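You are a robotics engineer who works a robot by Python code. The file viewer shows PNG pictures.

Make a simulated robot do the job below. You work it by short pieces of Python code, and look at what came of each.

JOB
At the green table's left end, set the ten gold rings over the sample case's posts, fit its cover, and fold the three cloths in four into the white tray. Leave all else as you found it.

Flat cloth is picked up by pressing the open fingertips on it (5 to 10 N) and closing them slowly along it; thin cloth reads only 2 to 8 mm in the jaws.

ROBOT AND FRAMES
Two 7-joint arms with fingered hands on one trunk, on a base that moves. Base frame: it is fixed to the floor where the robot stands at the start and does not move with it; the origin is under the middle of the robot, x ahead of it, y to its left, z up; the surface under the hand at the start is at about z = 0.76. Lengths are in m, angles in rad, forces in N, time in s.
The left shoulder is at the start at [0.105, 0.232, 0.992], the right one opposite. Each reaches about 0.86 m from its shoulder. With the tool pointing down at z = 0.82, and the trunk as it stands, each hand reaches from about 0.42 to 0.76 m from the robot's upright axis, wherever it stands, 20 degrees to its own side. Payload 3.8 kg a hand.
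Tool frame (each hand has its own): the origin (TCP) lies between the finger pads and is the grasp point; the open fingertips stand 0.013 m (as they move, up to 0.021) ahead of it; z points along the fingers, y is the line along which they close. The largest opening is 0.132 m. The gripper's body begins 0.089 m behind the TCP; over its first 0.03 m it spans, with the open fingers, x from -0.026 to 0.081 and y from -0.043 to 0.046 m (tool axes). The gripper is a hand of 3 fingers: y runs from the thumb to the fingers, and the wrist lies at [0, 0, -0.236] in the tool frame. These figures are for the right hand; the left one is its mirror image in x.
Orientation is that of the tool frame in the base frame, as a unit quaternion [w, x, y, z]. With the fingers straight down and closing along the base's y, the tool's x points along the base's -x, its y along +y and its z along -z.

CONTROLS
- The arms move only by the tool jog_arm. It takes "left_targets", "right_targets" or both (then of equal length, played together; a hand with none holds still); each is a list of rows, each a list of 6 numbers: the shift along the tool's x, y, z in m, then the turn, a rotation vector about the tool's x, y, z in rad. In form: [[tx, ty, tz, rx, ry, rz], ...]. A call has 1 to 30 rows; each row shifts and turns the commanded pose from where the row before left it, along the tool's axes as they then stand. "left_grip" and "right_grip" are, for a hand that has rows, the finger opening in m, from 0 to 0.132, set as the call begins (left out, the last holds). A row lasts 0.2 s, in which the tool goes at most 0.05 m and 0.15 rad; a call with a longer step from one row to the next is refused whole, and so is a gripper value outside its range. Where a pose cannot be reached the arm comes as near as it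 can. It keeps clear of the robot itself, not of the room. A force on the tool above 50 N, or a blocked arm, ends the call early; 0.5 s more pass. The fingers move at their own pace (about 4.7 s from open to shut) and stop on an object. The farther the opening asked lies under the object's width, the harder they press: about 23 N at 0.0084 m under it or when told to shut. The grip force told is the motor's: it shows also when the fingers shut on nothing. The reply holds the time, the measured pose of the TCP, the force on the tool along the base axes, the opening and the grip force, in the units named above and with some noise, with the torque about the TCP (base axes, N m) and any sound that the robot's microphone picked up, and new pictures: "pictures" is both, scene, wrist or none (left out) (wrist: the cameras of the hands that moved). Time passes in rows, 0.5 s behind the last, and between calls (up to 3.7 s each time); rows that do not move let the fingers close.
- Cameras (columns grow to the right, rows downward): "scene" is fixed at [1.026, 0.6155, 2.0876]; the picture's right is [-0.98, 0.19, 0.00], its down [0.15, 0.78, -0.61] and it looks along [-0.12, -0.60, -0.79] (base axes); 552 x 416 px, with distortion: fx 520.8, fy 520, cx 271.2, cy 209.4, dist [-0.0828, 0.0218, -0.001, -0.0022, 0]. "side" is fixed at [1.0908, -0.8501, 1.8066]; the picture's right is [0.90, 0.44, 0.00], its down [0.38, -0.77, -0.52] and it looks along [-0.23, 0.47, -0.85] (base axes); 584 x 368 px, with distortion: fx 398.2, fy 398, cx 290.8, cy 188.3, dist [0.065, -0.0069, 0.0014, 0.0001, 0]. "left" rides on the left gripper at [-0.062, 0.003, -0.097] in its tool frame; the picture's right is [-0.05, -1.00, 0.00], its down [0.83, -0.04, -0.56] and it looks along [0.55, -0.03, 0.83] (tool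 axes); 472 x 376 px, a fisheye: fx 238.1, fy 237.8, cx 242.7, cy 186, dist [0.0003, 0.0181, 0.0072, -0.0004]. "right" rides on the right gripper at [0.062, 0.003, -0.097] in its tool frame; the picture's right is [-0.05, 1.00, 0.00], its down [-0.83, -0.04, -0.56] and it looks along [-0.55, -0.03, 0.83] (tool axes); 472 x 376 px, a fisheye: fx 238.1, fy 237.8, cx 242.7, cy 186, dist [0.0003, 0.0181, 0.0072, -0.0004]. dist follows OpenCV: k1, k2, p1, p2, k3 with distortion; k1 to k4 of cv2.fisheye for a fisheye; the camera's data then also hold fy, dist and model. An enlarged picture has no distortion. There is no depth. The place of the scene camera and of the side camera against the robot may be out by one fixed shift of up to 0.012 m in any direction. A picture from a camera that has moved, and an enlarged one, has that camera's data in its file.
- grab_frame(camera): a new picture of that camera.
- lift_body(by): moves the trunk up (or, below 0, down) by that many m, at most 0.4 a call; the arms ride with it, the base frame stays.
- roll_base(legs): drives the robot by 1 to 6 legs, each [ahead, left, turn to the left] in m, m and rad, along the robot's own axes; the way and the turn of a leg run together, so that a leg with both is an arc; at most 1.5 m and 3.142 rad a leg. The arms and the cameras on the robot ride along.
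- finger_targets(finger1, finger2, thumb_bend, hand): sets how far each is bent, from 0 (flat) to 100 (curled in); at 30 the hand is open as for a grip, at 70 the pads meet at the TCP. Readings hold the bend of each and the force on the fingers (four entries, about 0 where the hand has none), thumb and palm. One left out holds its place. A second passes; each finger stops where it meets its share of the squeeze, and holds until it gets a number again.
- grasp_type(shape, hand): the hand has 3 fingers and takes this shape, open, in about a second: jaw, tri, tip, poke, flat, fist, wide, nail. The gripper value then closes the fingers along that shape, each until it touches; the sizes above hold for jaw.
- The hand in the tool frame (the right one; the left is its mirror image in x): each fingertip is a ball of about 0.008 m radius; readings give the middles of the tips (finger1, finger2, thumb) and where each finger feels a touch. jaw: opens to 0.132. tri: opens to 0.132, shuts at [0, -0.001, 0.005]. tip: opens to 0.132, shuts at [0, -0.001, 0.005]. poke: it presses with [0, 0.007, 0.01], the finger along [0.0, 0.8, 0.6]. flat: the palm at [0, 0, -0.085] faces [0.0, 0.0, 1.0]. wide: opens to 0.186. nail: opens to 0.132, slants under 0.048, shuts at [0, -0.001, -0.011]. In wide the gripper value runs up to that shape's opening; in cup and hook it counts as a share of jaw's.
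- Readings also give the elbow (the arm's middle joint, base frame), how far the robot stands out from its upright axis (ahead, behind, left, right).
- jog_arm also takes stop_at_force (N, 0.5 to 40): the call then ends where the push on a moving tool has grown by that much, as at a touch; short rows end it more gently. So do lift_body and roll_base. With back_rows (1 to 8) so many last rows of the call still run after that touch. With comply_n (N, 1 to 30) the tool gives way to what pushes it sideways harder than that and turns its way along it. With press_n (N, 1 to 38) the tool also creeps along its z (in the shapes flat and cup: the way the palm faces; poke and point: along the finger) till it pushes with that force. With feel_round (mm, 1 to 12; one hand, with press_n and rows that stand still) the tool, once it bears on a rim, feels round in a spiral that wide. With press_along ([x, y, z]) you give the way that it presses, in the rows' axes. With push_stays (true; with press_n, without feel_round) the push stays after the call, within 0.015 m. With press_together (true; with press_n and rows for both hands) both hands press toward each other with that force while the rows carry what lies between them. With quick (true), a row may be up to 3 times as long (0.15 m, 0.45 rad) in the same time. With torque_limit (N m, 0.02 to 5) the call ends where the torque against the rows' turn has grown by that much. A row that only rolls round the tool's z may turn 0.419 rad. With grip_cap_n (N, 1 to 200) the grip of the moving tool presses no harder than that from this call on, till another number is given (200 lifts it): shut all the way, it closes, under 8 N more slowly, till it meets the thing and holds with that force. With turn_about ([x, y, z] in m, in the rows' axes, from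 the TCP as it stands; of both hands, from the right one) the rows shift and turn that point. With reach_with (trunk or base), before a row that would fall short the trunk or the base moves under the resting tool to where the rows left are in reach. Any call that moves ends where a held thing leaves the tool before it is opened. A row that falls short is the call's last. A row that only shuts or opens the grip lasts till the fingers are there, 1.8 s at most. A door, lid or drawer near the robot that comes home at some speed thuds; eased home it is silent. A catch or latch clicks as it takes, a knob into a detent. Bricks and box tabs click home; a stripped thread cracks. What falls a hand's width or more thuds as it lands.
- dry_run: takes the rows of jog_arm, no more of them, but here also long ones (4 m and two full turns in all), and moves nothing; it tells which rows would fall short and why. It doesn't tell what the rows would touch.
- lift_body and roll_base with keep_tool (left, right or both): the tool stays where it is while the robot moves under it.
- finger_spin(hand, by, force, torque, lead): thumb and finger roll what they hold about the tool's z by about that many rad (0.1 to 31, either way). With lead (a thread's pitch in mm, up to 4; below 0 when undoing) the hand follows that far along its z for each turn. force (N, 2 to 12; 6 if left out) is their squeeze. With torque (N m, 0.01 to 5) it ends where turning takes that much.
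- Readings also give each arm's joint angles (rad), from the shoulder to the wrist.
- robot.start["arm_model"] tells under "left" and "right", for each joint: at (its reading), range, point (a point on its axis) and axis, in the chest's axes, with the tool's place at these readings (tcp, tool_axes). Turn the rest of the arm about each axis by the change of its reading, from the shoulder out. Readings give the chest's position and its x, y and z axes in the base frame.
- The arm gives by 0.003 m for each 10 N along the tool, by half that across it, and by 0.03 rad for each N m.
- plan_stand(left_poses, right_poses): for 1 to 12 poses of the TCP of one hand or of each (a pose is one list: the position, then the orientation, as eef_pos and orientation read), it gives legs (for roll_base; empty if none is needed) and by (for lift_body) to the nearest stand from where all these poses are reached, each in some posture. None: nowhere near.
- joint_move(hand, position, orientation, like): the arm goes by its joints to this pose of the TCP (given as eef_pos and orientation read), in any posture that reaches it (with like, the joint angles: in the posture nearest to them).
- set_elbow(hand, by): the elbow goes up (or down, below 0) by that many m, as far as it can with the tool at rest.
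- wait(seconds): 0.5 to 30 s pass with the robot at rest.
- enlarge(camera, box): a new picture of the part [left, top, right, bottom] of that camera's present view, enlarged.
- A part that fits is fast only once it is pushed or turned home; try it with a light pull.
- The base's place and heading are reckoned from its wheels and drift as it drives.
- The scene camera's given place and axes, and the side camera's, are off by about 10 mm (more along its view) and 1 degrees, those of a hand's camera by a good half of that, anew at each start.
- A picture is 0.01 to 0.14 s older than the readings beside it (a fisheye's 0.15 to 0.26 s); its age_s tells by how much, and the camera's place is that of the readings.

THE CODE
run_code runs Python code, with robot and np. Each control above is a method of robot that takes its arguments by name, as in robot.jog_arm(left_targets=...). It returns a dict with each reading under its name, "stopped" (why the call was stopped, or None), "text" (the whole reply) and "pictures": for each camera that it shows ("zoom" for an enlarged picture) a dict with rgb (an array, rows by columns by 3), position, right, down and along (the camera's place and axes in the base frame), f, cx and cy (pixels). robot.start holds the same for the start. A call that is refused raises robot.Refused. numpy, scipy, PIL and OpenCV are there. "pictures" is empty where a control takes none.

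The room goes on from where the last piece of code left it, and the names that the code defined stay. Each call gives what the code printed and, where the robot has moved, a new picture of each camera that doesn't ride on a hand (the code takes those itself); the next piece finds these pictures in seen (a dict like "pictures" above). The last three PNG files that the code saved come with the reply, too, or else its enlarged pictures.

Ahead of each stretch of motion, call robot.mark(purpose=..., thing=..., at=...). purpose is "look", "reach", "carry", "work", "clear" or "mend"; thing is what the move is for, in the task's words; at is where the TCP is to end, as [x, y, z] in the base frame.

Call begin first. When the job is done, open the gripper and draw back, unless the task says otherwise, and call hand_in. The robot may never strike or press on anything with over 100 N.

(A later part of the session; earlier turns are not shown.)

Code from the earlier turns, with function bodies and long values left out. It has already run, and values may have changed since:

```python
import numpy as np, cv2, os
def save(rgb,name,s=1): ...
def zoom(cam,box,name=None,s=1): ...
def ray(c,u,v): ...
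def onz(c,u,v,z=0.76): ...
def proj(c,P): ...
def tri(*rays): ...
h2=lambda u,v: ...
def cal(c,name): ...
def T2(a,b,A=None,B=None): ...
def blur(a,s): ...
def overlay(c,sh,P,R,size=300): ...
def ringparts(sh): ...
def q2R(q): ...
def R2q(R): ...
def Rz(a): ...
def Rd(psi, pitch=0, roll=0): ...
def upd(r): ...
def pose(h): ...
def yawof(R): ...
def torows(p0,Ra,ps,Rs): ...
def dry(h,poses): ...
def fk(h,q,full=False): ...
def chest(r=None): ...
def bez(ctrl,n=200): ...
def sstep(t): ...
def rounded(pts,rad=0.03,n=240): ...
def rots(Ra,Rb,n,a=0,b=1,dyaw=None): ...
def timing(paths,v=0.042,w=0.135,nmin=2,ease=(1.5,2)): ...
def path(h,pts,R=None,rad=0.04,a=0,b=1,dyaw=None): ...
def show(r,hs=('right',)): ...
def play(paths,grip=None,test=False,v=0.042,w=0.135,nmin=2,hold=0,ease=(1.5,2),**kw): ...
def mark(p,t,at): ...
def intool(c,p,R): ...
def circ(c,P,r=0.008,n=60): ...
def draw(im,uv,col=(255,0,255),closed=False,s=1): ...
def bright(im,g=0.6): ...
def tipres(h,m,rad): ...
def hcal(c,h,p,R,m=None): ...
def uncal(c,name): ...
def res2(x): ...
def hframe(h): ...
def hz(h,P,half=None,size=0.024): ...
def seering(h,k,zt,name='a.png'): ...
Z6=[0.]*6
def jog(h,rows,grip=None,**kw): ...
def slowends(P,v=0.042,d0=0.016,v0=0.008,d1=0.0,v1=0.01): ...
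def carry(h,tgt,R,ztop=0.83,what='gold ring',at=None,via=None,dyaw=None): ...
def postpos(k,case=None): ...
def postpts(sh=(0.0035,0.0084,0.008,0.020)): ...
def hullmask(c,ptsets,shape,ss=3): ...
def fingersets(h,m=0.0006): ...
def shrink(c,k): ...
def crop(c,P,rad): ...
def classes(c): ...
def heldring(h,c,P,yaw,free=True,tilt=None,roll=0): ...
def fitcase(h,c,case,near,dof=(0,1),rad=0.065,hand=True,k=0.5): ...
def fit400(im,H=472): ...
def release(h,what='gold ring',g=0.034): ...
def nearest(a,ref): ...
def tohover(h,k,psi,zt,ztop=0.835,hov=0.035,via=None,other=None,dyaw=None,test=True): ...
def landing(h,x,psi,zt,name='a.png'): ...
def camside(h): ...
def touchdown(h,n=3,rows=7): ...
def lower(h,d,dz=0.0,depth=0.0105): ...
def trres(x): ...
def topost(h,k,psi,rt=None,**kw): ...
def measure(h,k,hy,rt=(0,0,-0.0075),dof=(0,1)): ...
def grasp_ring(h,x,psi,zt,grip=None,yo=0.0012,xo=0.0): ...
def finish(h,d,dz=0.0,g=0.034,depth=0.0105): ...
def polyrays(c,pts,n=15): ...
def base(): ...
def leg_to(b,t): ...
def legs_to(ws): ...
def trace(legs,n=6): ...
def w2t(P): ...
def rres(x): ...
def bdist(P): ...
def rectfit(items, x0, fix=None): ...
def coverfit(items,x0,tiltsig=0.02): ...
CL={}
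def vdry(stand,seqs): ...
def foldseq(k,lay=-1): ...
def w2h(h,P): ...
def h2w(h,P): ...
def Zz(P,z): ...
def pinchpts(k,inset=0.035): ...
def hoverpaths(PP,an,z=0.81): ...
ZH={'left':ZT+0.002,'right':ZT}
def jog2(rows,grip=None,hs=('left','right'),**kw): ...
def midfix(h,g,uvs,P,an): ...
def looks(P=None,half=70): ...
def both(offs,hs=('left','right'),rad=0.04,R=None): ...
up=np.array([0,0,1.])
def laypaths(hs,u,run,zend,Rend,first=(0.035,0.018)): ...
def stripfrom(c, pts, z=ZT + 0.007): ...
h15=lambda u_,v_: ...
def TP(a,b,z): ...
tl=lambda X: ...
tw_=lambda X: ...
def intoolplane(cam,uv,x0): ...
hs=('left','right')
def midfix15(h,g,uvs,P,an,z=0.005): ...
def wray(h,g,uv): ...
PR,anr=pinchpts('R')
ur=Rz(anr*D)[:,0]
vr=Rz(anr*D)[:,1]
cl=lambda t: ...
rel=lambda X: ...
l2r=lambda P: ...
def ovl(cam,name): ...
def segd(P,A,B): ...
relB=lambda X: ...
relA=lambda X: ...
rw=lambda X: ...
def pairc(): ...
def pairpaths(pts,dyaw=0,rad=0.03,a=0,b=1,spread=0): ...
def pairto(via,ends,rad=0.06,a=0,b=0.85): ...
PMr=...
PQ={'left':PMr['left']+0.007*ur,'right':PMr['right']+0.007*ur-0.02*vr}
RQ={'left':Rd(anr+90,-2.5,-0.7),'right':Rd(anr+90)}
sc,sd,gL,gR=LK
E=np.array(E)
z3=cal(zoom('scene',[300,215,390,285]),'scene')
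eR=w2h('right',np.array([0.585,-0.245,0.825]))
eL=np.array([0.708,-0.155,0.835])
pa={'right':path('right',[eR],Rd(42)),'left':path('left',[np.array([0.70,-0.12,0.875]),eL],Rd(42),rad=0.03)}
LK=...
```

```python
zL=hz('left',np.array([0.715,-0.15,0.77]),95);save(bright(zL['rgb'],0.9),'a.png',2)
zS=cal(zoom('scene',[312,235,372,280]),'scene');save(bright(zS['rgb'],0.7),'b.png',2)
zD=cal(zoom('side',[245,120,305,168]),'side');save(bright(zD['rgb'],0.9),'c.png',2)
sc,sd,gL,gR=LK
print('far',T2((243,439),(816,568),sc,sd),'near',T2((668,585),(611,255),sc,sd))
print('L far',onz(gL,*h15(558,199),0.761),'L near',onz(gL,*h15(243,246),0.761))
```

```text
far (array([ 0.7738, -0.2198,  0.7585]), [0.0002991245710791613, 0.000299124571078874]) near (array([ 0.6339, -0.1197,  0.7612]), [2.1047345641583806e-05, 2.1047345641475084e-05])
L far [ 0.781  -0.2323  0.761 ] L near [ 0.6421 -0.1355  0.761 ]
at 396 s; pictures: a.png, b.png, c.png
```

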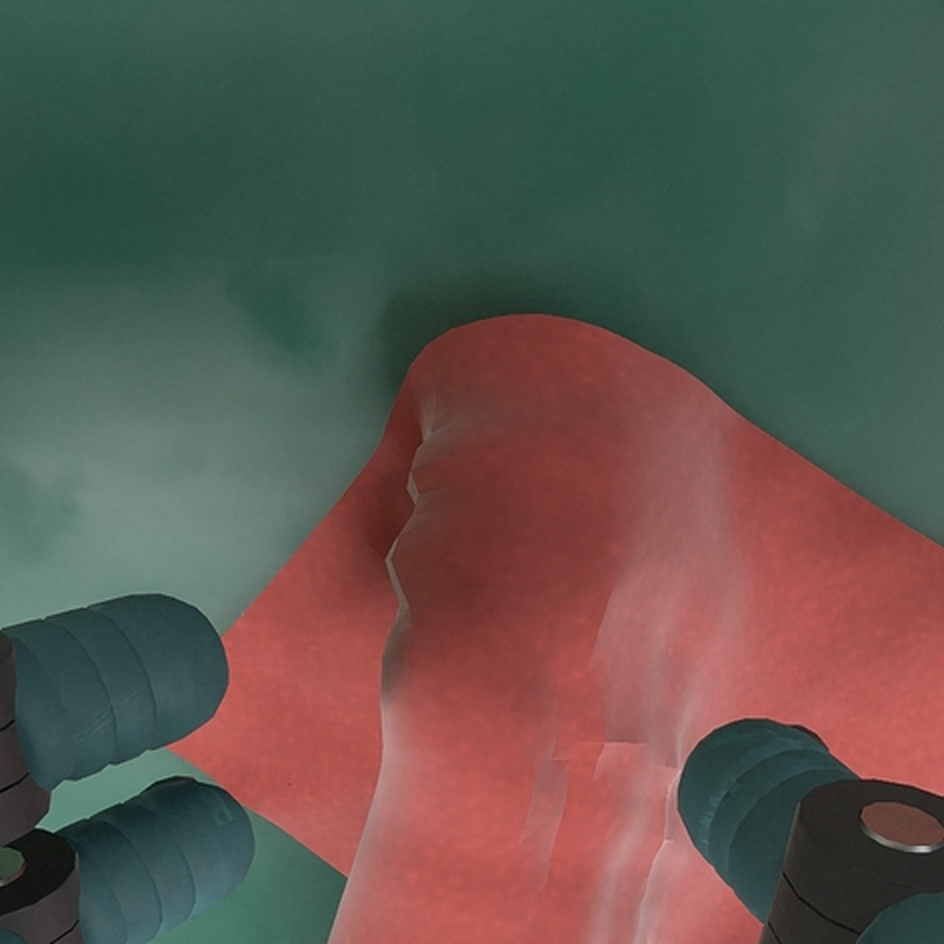

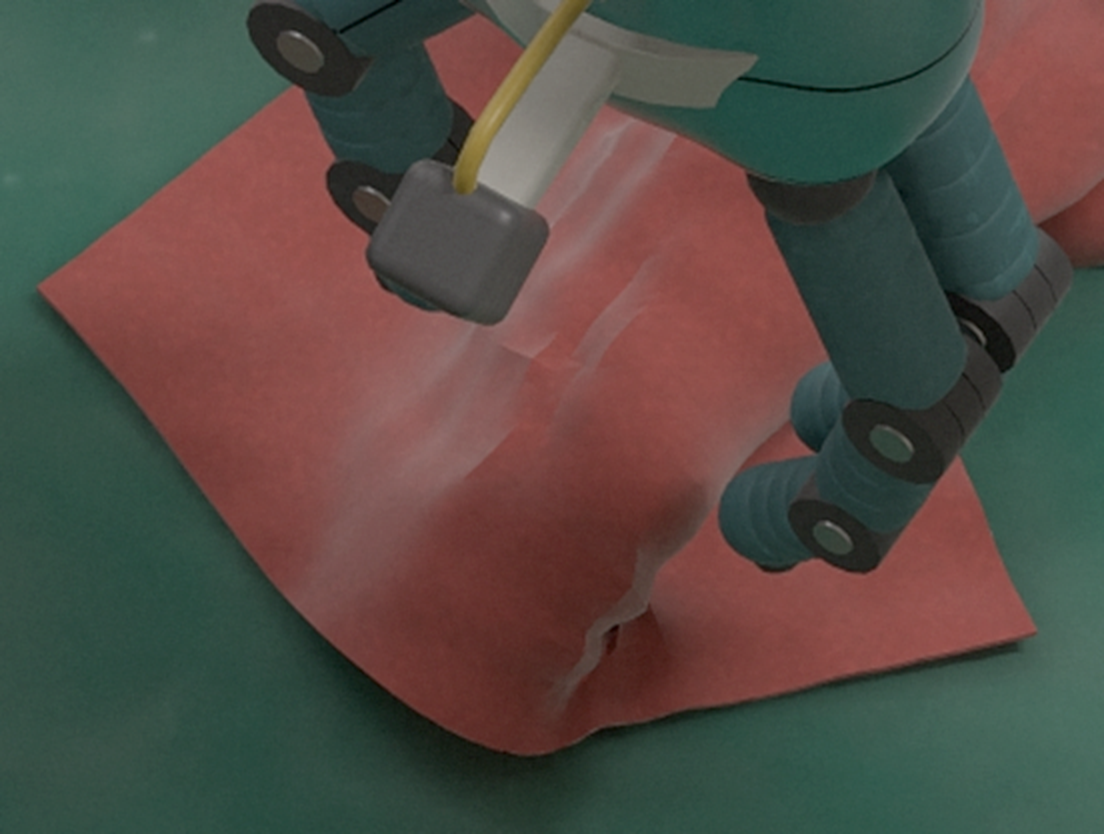

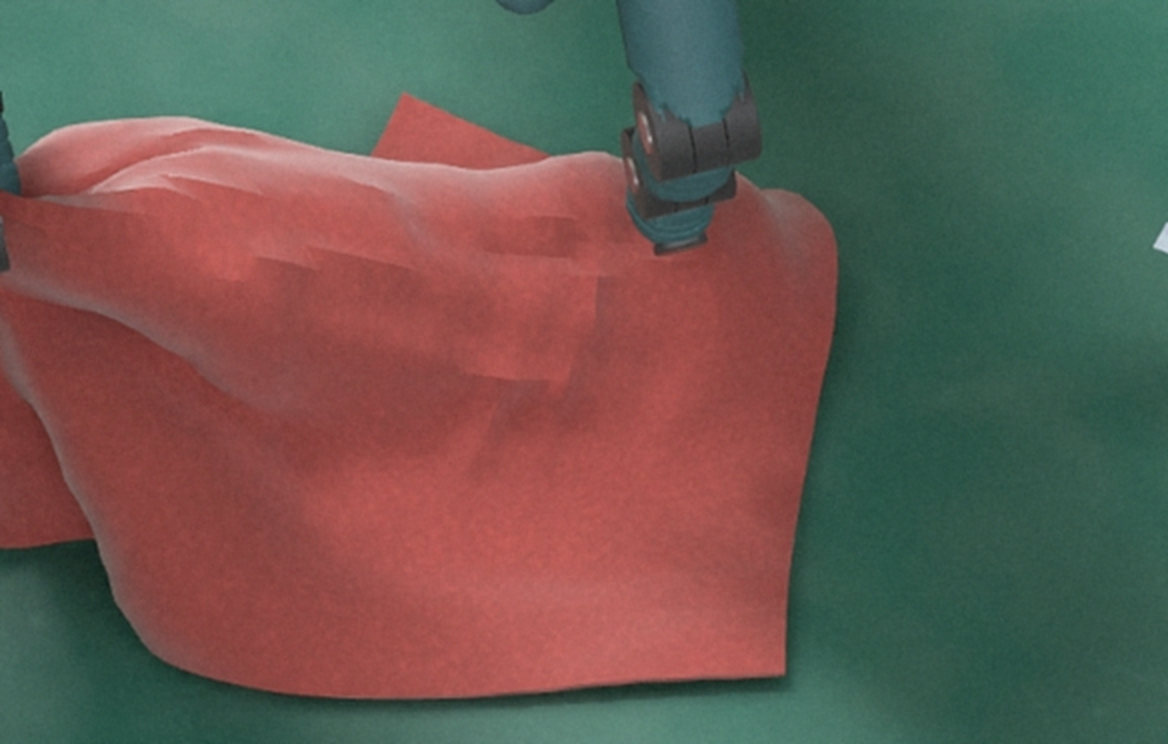

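```python
off=np.array([0.0077,-0.0142,0.002])   # left-told minus world here, from the two corners
def lray(uv):
    o,d=ray(zL,*h2(*uv));return o-off,d
Fc=np.array([0.7738,-0.2198,0.7585]);Nc=np.array([0.6339,-0.1197,0.7612])
def curvetri(ptsA,rayA,ptsB,rayB):
    B=np.array(ptsB,float);t=np.linspace(0,len(B)-1,400);Bi=np.c_[np.interp(t,np.arange(len(B)),B[:,0]),np.interp(t,np.arange(len(B)),B[:,1])];out=[]
    for a in ptsA:
        c=[tri(rayA(a),rayB(b)) for b in Bi];c=[x for x in c if 0.752<x[0][2]<0.83]
        x=min(c,key=lambda x:x[1][0]);out.append(np.r_[x[0],x[1][0]])
    return np.array(out)
sray=lambda uv:ray(zS,*h2(*uv));dray=lambda uv:ray(zD,*h2(*uv))
edgeS=[(38,288),(130,395),(220,520),(300,610),(380,682),(460,735),(530,756),(580,738),(640,722),(800,688),(1036,633)]
edgeD=[(785,675),(790,570),(805,470),(822,380),(835,300),(836,240),(815,205),(785,190)]
print(np.round(curvetri(edgeS[:7],sray,edgeD,dray),4))
for nm,a,b in [('sh1',(428,420),(555,705)),('sh2',(408,485),(592,632)),('sh3',(415,505),(612,622)),('sh4',(387,560),(645,603)),('sh5',(405,605),(642,555)),('m1',(555,758),(580,365)),('m2',(645,743),(490,335)),('m3',(605,742),(533,358))]:
    X,e=tri(lray(a),sray(b));print(nm,np.round(X,4),np.round(e,4))
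print('far edge dir',onz(zS,*h2(300,88),0.759)-Fc, onz(zD,*h2(400,698),0.759)-Fc)
for nm,a,b in [('m1',(600,275),(580,365)),('m2',(565,388),(490,335))]:
    X,e=tri(dray(a),sray(b));print(nm,np.round(X,4),np.round(e,4))
```

```text
[[ 0.7739 -0.2189  0.7609  0.    ]
 [ 0.7639 -0.1962  0.7593  0.    ]
 [ 0.7552 -0.1713  0.7565  0.    ]
 [ 0.7486 -0.1473  0.7647  0.    ]
 [ 0.7413 -0.1272  0.7724  0.    ]
 [ 0.7312 -0.116   0.7707  0.    ]
 [ 0.7213 -0.1119  0.7666  0.0008]]
sh1 [ 0.717  -0.115   0.7763] [0.0007 0.0007]
sh2 [ 0.7117 -0.1175  0.7924] [0.0009 0.0009]
sh3 [ 0.7085 -0.1202  0.7891] [0.0021 0.0021]
sh4 [ 0.7011 -0.1227  0.7886] [0.0009 0.0009]
sh5 [ 0.7003 -0.1278  0.7948] [0.0006 0.0006]
m1 [ 0.7049 -0.1523  0.8139] [0.0009 0.0009]
m2 [ 0.7231 -0.1437  0.8432] [0.0004 0.0004]
m3 [ 0.7128 -0.1524  0.8192] [0.0006 0.0006]
far edge dir [-0.0532 -0.0296  0.0005] [-0.0678 -0.0394  0.0005]
m1 [ 0.7021 -0.1658  0.7909] [0.0037 0.0037]
m2 [ 0.7069 -0.185   0.7752] [0.0001 0.0001]
at 396 s; pictures: none, as the robot has not moved
```

```python
PL=np.array([0.7136,-0.155,0])+off*[1,1,0]+0.007*np.array([-0.87,-0.49,0])
print(PL)
for pi,ro in((0,0),(1.5,-0.5),(2.5,-1)):
    R_=Rd(25,pi,ro);print(pi,ro,cl(dry('left',[(Zz(PL,0.82),R_),(Zz(PL,0.79),R_),(Zz(PL,0.768),R_),(Zz(PL,0.80),R_)])))
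    print('   +1cm',cl(dry('left',[(Zz(PL+[0.009,-0.005,0],0.82),R_),(Zz(PL+[0.009,-0.005,0],0.768),R_)]))[:150])
im=bright(zL['rgb'],0.9).copy();R_=Rd(25)
for t,z in(([0.012,0.026,0],0.792),([-0.012,0.026,0],0.792),([0,-0.026,0],0.772)):
    c=Zz(PL+R_@np.array(t),z);draw(im,proj(zL,np.array([c+0.003*np.array([np.cos(a),np.sin(a),0]) for a in np.linspace(0,6.3,16)])),(0,255,255),True)
save(im,'a.png',2)
```

```text
[ 0.7152 -0.1726  0.    ]
0 0 every row is in reach
   +1cm left hand would fall short: row 1, 2 (row 1: the arm is stretched; short by 0.012 m and 0.105 rad; the last pose is in reach with the trunk moved by -
1.5 -0.5 every row is in reach
   +1cm left hand would fall short: row 1 (row 1: the arm is stretched; short by 0.005 m and 0.035 rad; another posture of the arm reaches the last pose; with
2.5 -1 every row is in reach
   +1cm every row is in reach
at 396 s; pictures: scene, side, a.png
```

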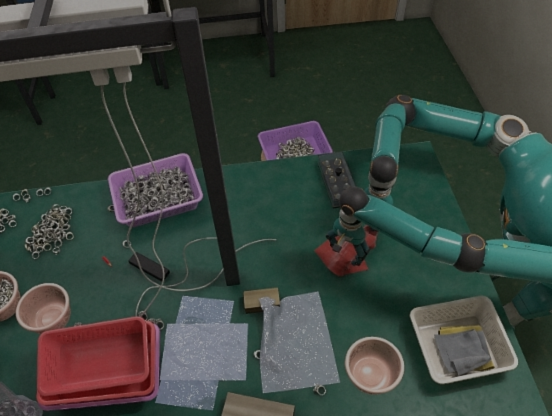

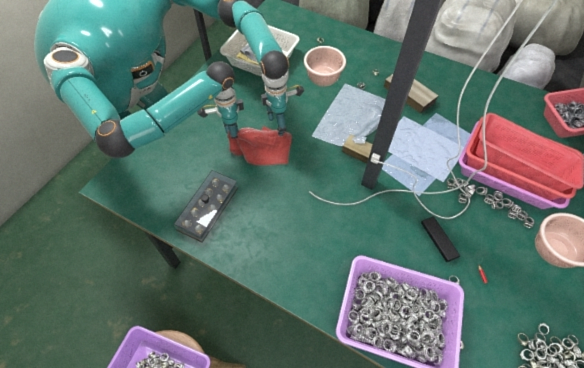

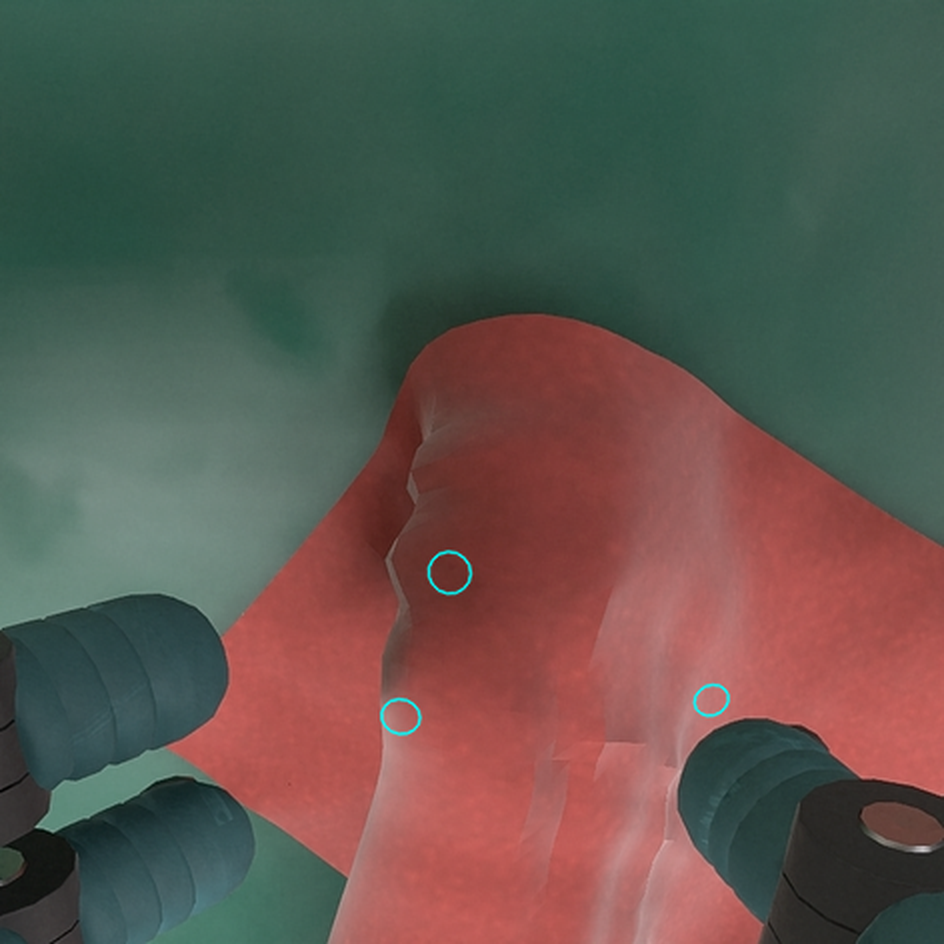

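```python
R_=Rd(30,1.5,-0.5)
pa={'left':path('left',[Zz(PL,0.82),Zz(PL,ZH['left']+0.022)],R_,rad=0.012,b=0.45),'right':path('right',[Zz(pose('right')[0],0.812)],Rd(36))}
r=play(pa,grip={'left':0.038},v=0.012)
r=jog('left',[Z6]*7,press_n=7)
g0=hframe('left')
r=jog('left',[Z6]*11,grip=0,press_n=7,grip_cap_n=7.5)
LK=looks(np.array([0.66,-0.19,0.78]),70)
save(np.hstack([bright(g0['rgb'],0.9),bright(LK[2]['rgb'],0.9)]),'a.png',1.5)
```

```text
t=397.7 left p=[0.7151, -0.1734, 0.7794] yaw=30.3 z=[ 0.022  0.004 -1.   ] F=[-0.5, 0.6, 0.2] w=0.0377 gf=0.0 ff=[0.1, 0.0, 0.1, 0.0, 0.0, 0.0] stop=None
t=397.7 right p=[0.603, -0.2467, 0.8124] yaw=36.3 z=[-0.003 -0.003 -1.   ] F=[0.4, -0.1, 0.5] w=0.0013 gf=7.5 ff=[0.0, 0.0, 0.0, 0.0, 0.0, 0.1] stop=None
  | left joints allow a turn about the tool's z of: [2.618, -3.142] | right joints allow a turn about the tool's z of: [4.014, -1.92]
t=399.2 left p=[0.7151, -0.1725, 0.7725] yaw=30.3 z=[ 0.023  0.006 -1.   ] F=[-0.6, 0.6, 8.0] w=0.0375 gf=0.0 ff=[0.0, 0.0, 0.0, 0.0, 0.0, 0.0] stop=None
  | left joints allow a turn about the tool's z of: [2.618, -3.142]
t=403.2 left p=[0.7151, -0.1725, 0.7727] yaw=30.3 z=[ 0.025  0.007 -1.   ] F=[-0.9, 0.7, 6.4] w=0.0015 gf=7.6 ff=[0.0, 0.0, 0.0, 0.0, 0.0, 0.0] stop=None
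  | left joints allow a turn about the tool's z of: [2.618, -3.142]
at 403 s; pictures: scene, side, b.png, c.png, a.png
```

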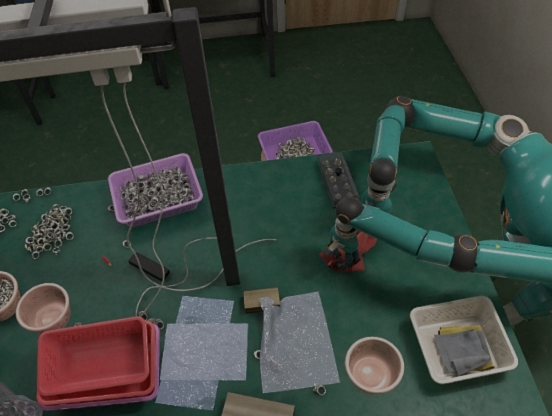

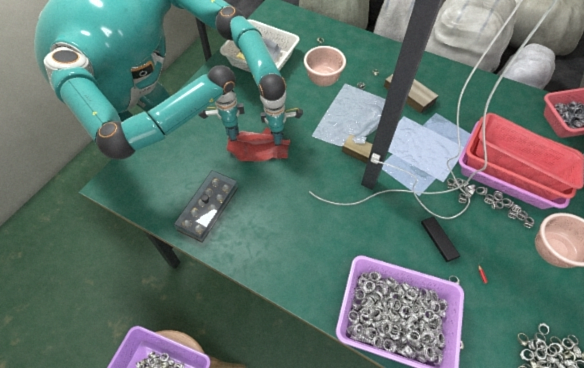

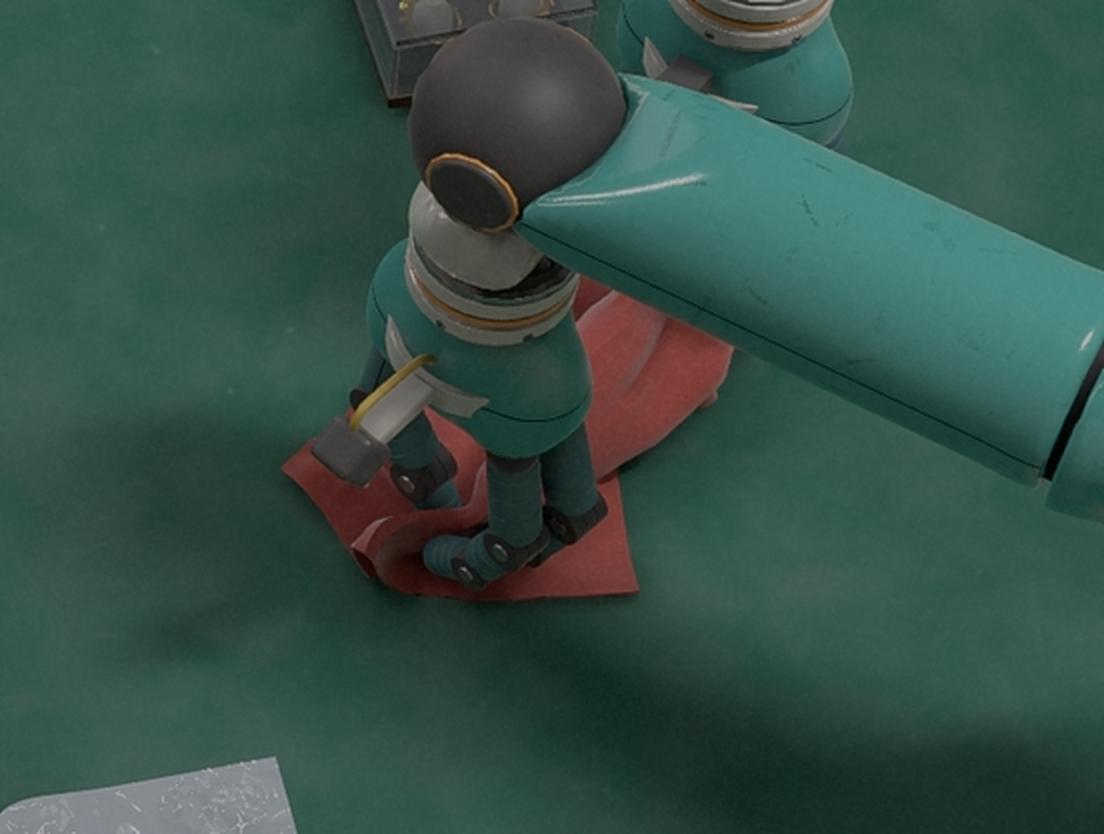

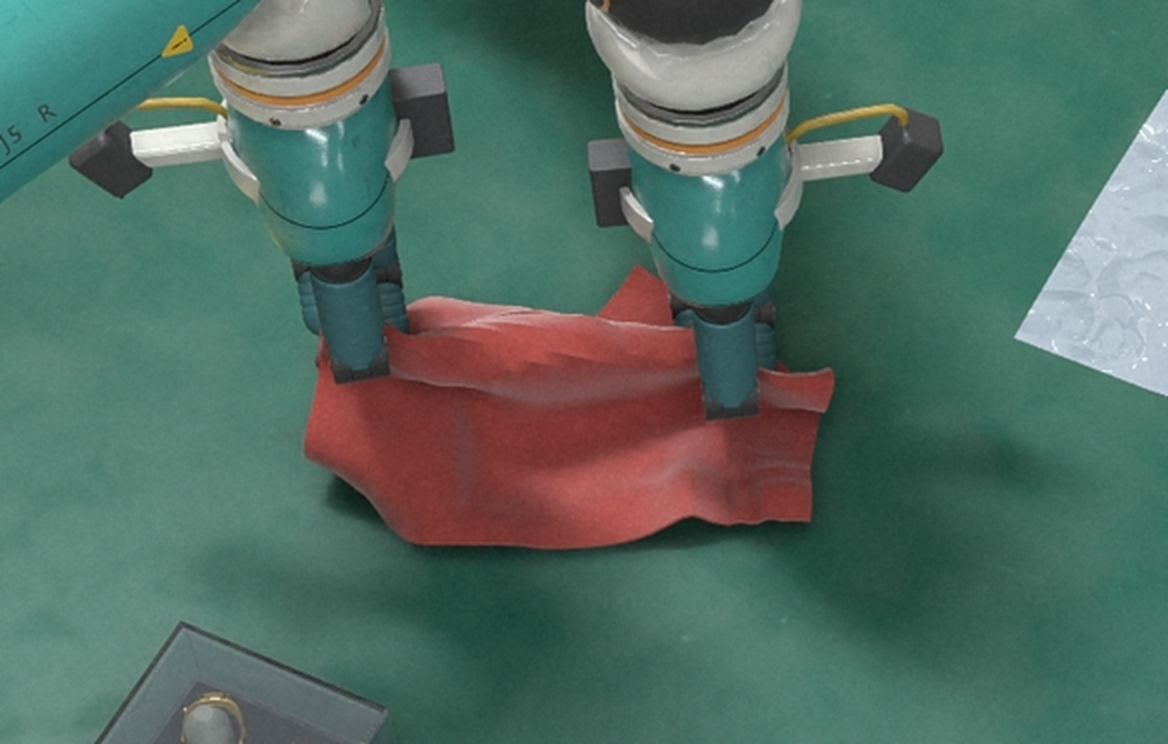

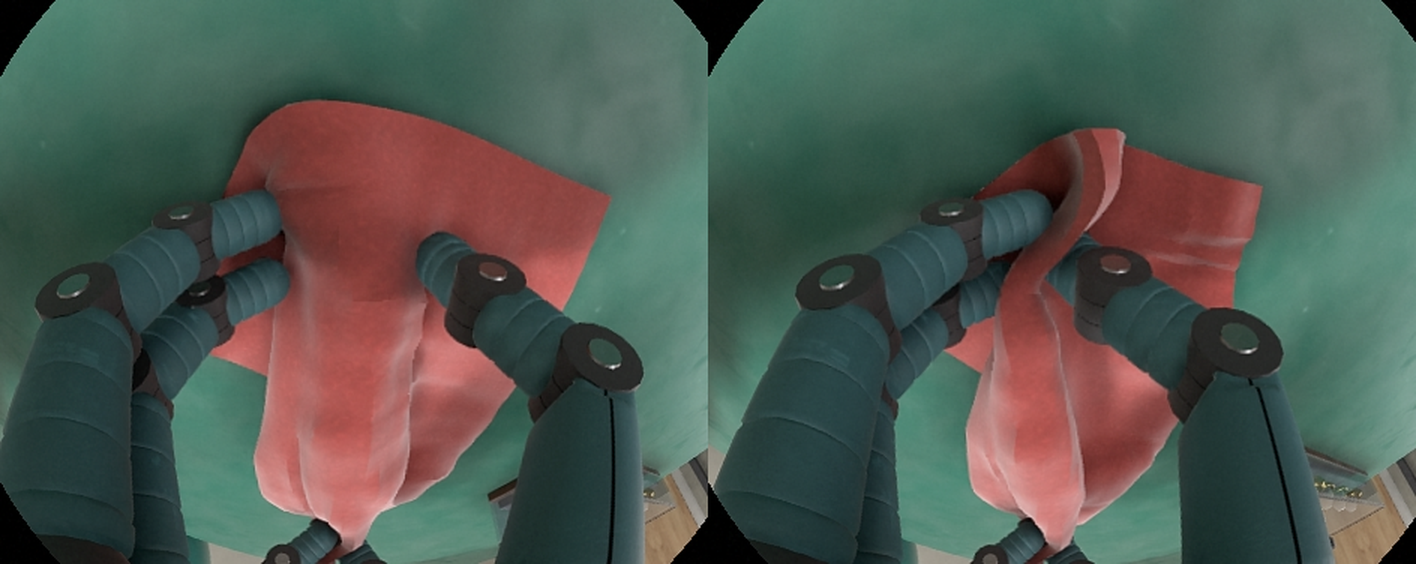

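```python
Ce=np.array([0.665,-0.15,0.889]);dd=0.143*vr+np.array([-0.007,0.002,0.002])
C0=pairc()
pa=pairto([C0+0.06*up+np.array([-0.008,0.005,0]),np.array([0.655,-0.185,0.889])],{'left':(Ce+dd/2,Rd(anr+90)),'right':(Ce-dd/2,Rd(anr+90))},rad=0.03,a=0.0,b=1)
# level the two hands early, and keep their true distance under what the cloth allows
n=len(pa['left'][0]);tt=np.linspace(0,1,n);Pc=(pa['left'][0]+pa['right'][0])/2;bias=np.array([-0.007,0.002,0.002])
d0=pose('left')[0]-pose('right')[0]-bias;a0=np.arctan2(d0[1],d0[0]);a1=np.arctan2(vr[1],vr[0])
sz=np.clip(tt/0.35,0,1);sa=sstep(np.clip((tt-0.25)/0.75,0,1));L=np.linalg.norm(d0)+(0.143-np.linalg.norm(d0))*sz
dz=d0[2]*(1-sz);hz_=np.sqrt(L**2-dz**2);dv_=np.c_[hz_*np.cos(a0+(a1-a0)*sa),hz_*np.sin(a0+(a1-a0)*sa),dz]+bias
pa={h:(Pc+s*dv_/2,rots(pose(h)[1],Rd(anr+90),n,0.25,1)) for h,s in(('left',1),('right',-1))}
print(np.linalg.norm(d0))
if play(pa,test=True,v=0.018,w=0.11):
    mark('work','red cloth: fold in half',Ce+dd/2)
    r=play(pa,v=0.018,w=0.11)
    LK=looks(np.array([0.655,-0.14,0.83]),70)
```

```text
0.14558468326029353
14 rows: every row is in reach
t=406.5 left p=[0.6683, -0.0783, 0.8861] yaw=84.7 z=[-0.001 -0.001 -1.   ] F=[-0.5, 0.0, 0.2] w=0.0 gf=7.5 ff=[0.1, 0.0, 0.0, 0.0, 0.0, 0.0] stop=None
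t=406.5 right p=[0.6625, -0.223, 0.8881] yaw=84.6 z=[ 0.003  0.008 -1.   ] F=[0.3, 0.1, 0.2] w=0.0013 gf=7.6 ff=[0.0, 0.0, 0.1, 0.1, 0.0, 0.0] stop=None
  | left joints allow a turn about the tool's z of: [3.84, -2.094] | right joints allow a turn about the tool's z of: [5.236, -0.873]
at 407 s; pictures: scene, side, a.png, b.png, c.png
```

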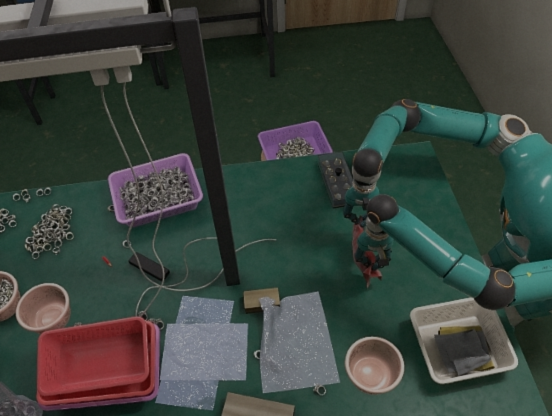

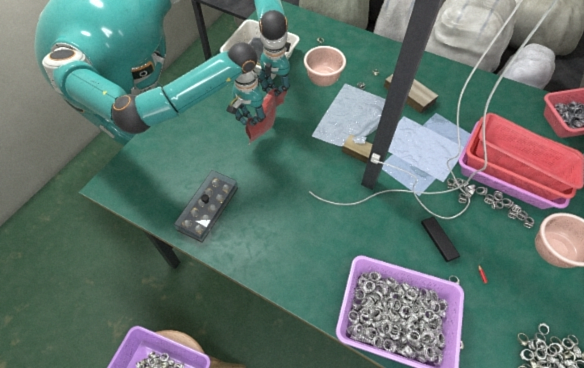

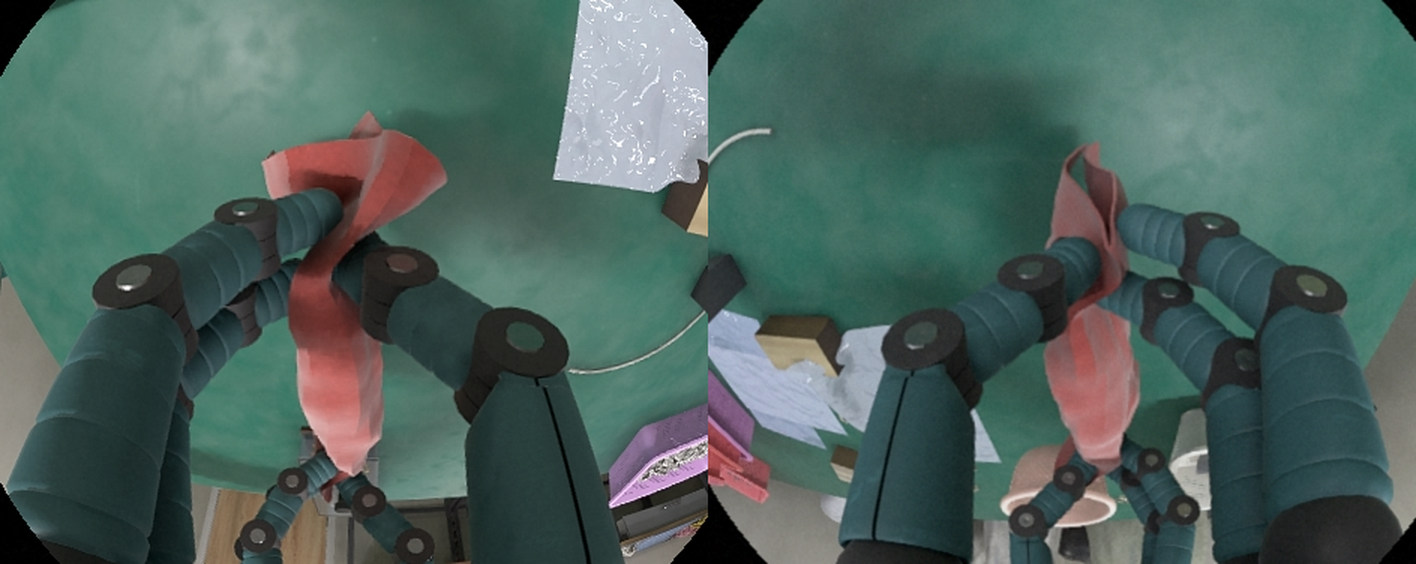

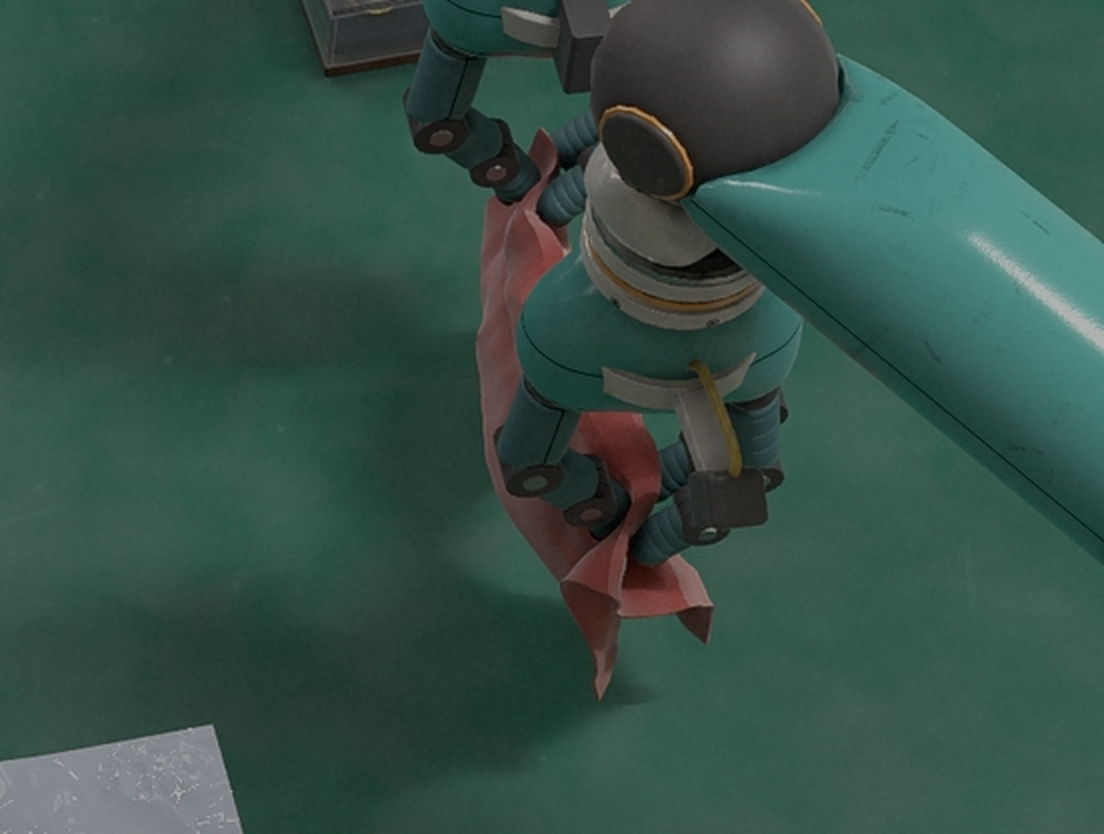

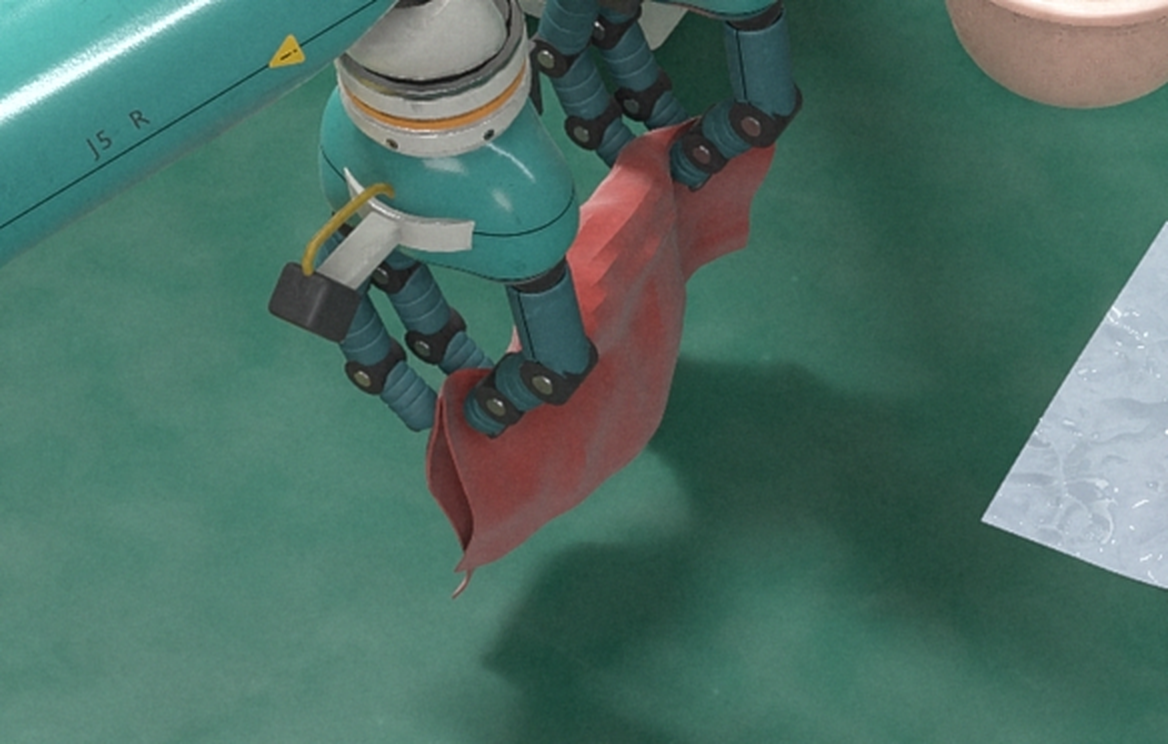

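```python
sc,sd,gL,gR=LK
def lw(g,uv,o_):
    o,d=ray(g,*h15(*uv));return o-o_,d
offR=np.array([0.016,-0.012,0])
print('far+',T2((599,700),(747,246),sc,sd))
print('near+',tri(ray(sc,*h2(709,643)),lw(gL,(274,151),off)),'far+ L',tri(ray(sc,*h2(599,700)),lw(gL,(369,111),off)))
print('far-',tri(ray(sd,*h2(456,571)),lw(gR,(1085-708,146),offR)),'near-',tri(ray(sd,*h2(454,597)),lw(gR,(1099-708,143),offR)))
print(pose('left')[0]-off,pose('right')[0]-offR)
z3=cal(zoom('scene',[345,250,395,295]),'scene');save(bright(z3['rgb'],0.6),'b.png',2)
z=hz('left',pose('left')[0]+np.array([0,0.03,-0.05]),80);save(bright(z['rgb'],0.9),'a.png',2)
```

```text
far+ (array([ 0.669 , -0.0362,  0.8079]), [0.0006979364445666818, 0.000697936444566582])
near+ (array([ 0.6269, -0.0441,  0.8196]), [0.0003541840696459849, 0.00035418406964578595]) far+ L (array([ 0.6702, -0.0304,  0.8183]), [0.0012203569127530462, 0.0012203569127529144])
far- (array([ 0.6411, -0.2289,  0.8051]), [0.001227349066732681, 0.0012273490667329065]) near- (array([ 0.6331, -0.2225,  0.7766]), [0.001823877705677313, 0.0018238777056775023])
[ 0.6606 -0.0641  0.8841] [ 0.6465 -0.211   0.8881]
at 407 s; pictures: b.png, a.png
```

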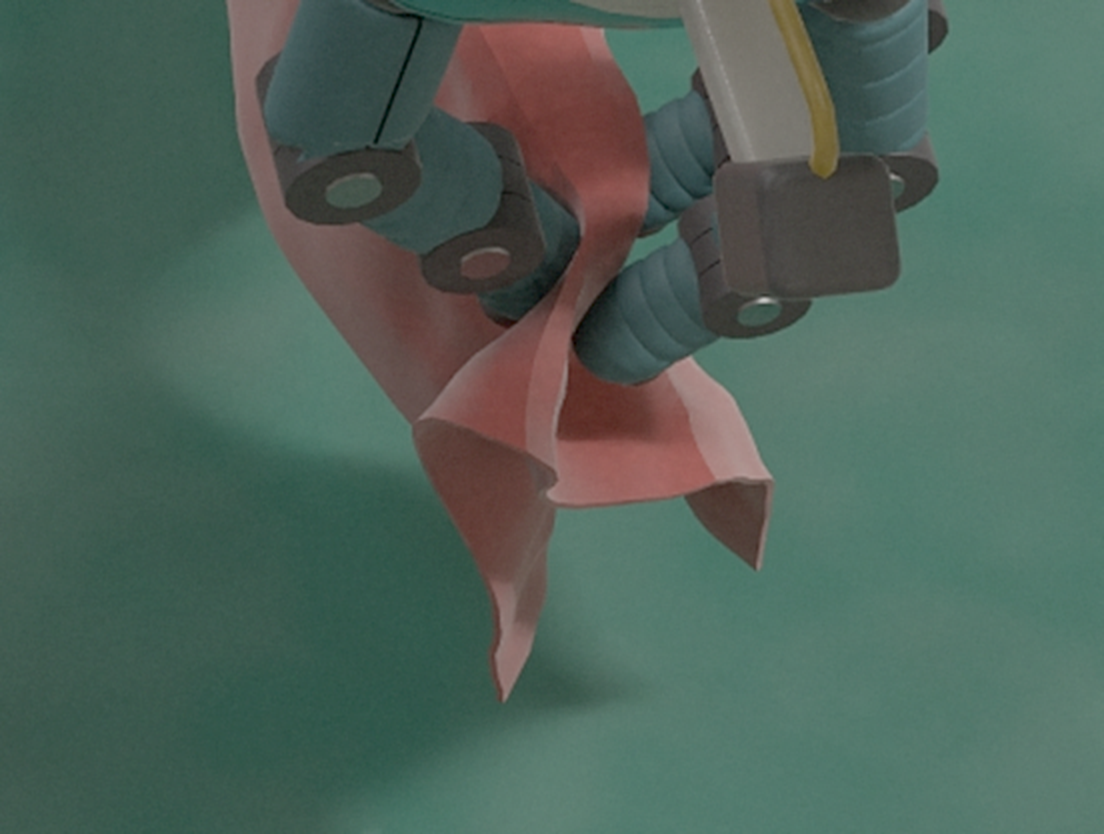

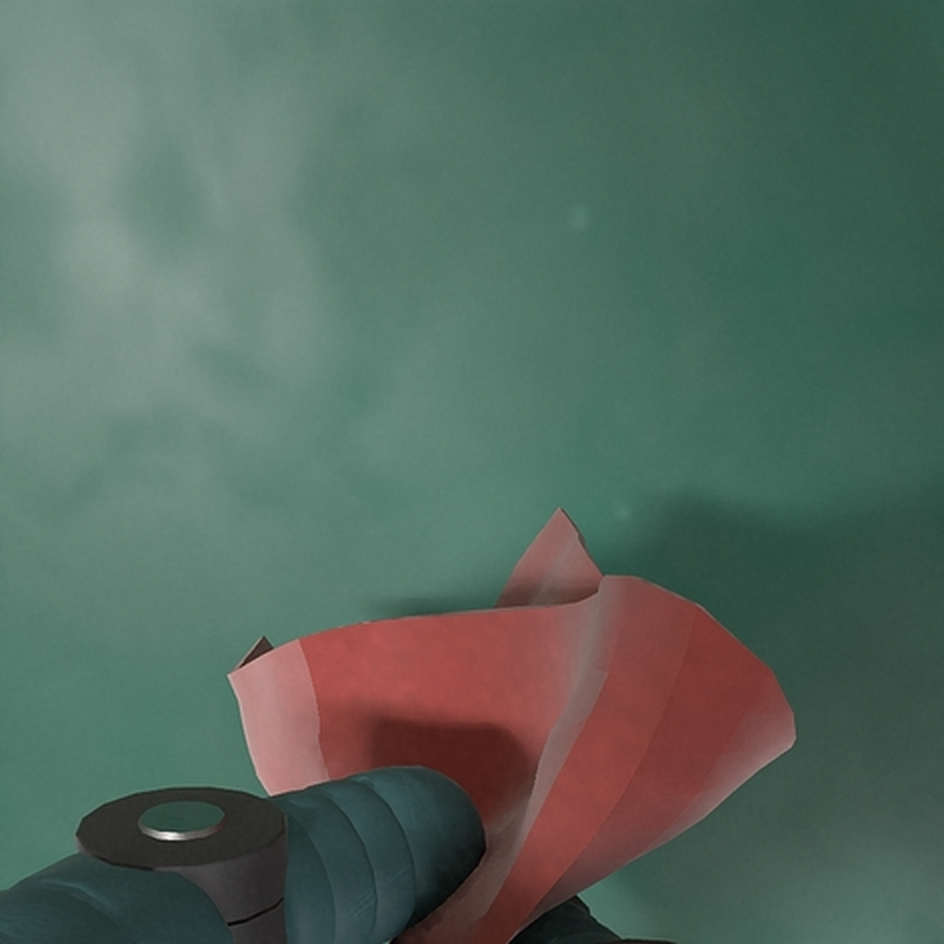

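```python
pa={}
for h in hs:
    p=pose(h)[0];z0=ZH[h]
    pa[h]=path(h,[Zz(p-0.035*ur,z0+0.108),Zz(p-0.085*ur,z0+0.058),Zz(p-0.155*ur,z0+0.036),Zz(p-0.18*ur,z0+0.022)],Rd(anr+90),rad=0.025)
if play(pa,test=True,v=0.016):
    mark('work','red cloth: lay the half fold',pa['left'][0][-1])
    r=play(pa,v=0.016)
    LK=looks(np.array([0.51,-0.12,0.78]),70)
```

```text
16 rows: every row is in reach
t=410.4 left p=[0.4891, -0.0611, 0.7803] yaw=84.6 z=[-0.001 -0.001 -1.   ] F=[-0.6, -0.1, 0.1] w=0.0 gf=7.5 ff=[0.0, 0.0, 0.0, 0.1, 0.1, 0.1] stop=None
t=410.4 right p=[0.4819, -0.2064, 0.7774] yaw=84.7 z=[ 0.     0.003 -1.   ] F=[0.3, 0.2, 0.6] w=0.0013 gf=7.3 ff=[0.1, 0.0, 0.1, 0.0, 0.0, 0.0] stop=None
  | left joints allow a turn about the tool's z of: [4.538, -1.396] | right joints allow a turn about the tool's z of: [4.538, -1.396]
at 410 s; pictures: scene, side, a.png, b.png, c.png
```

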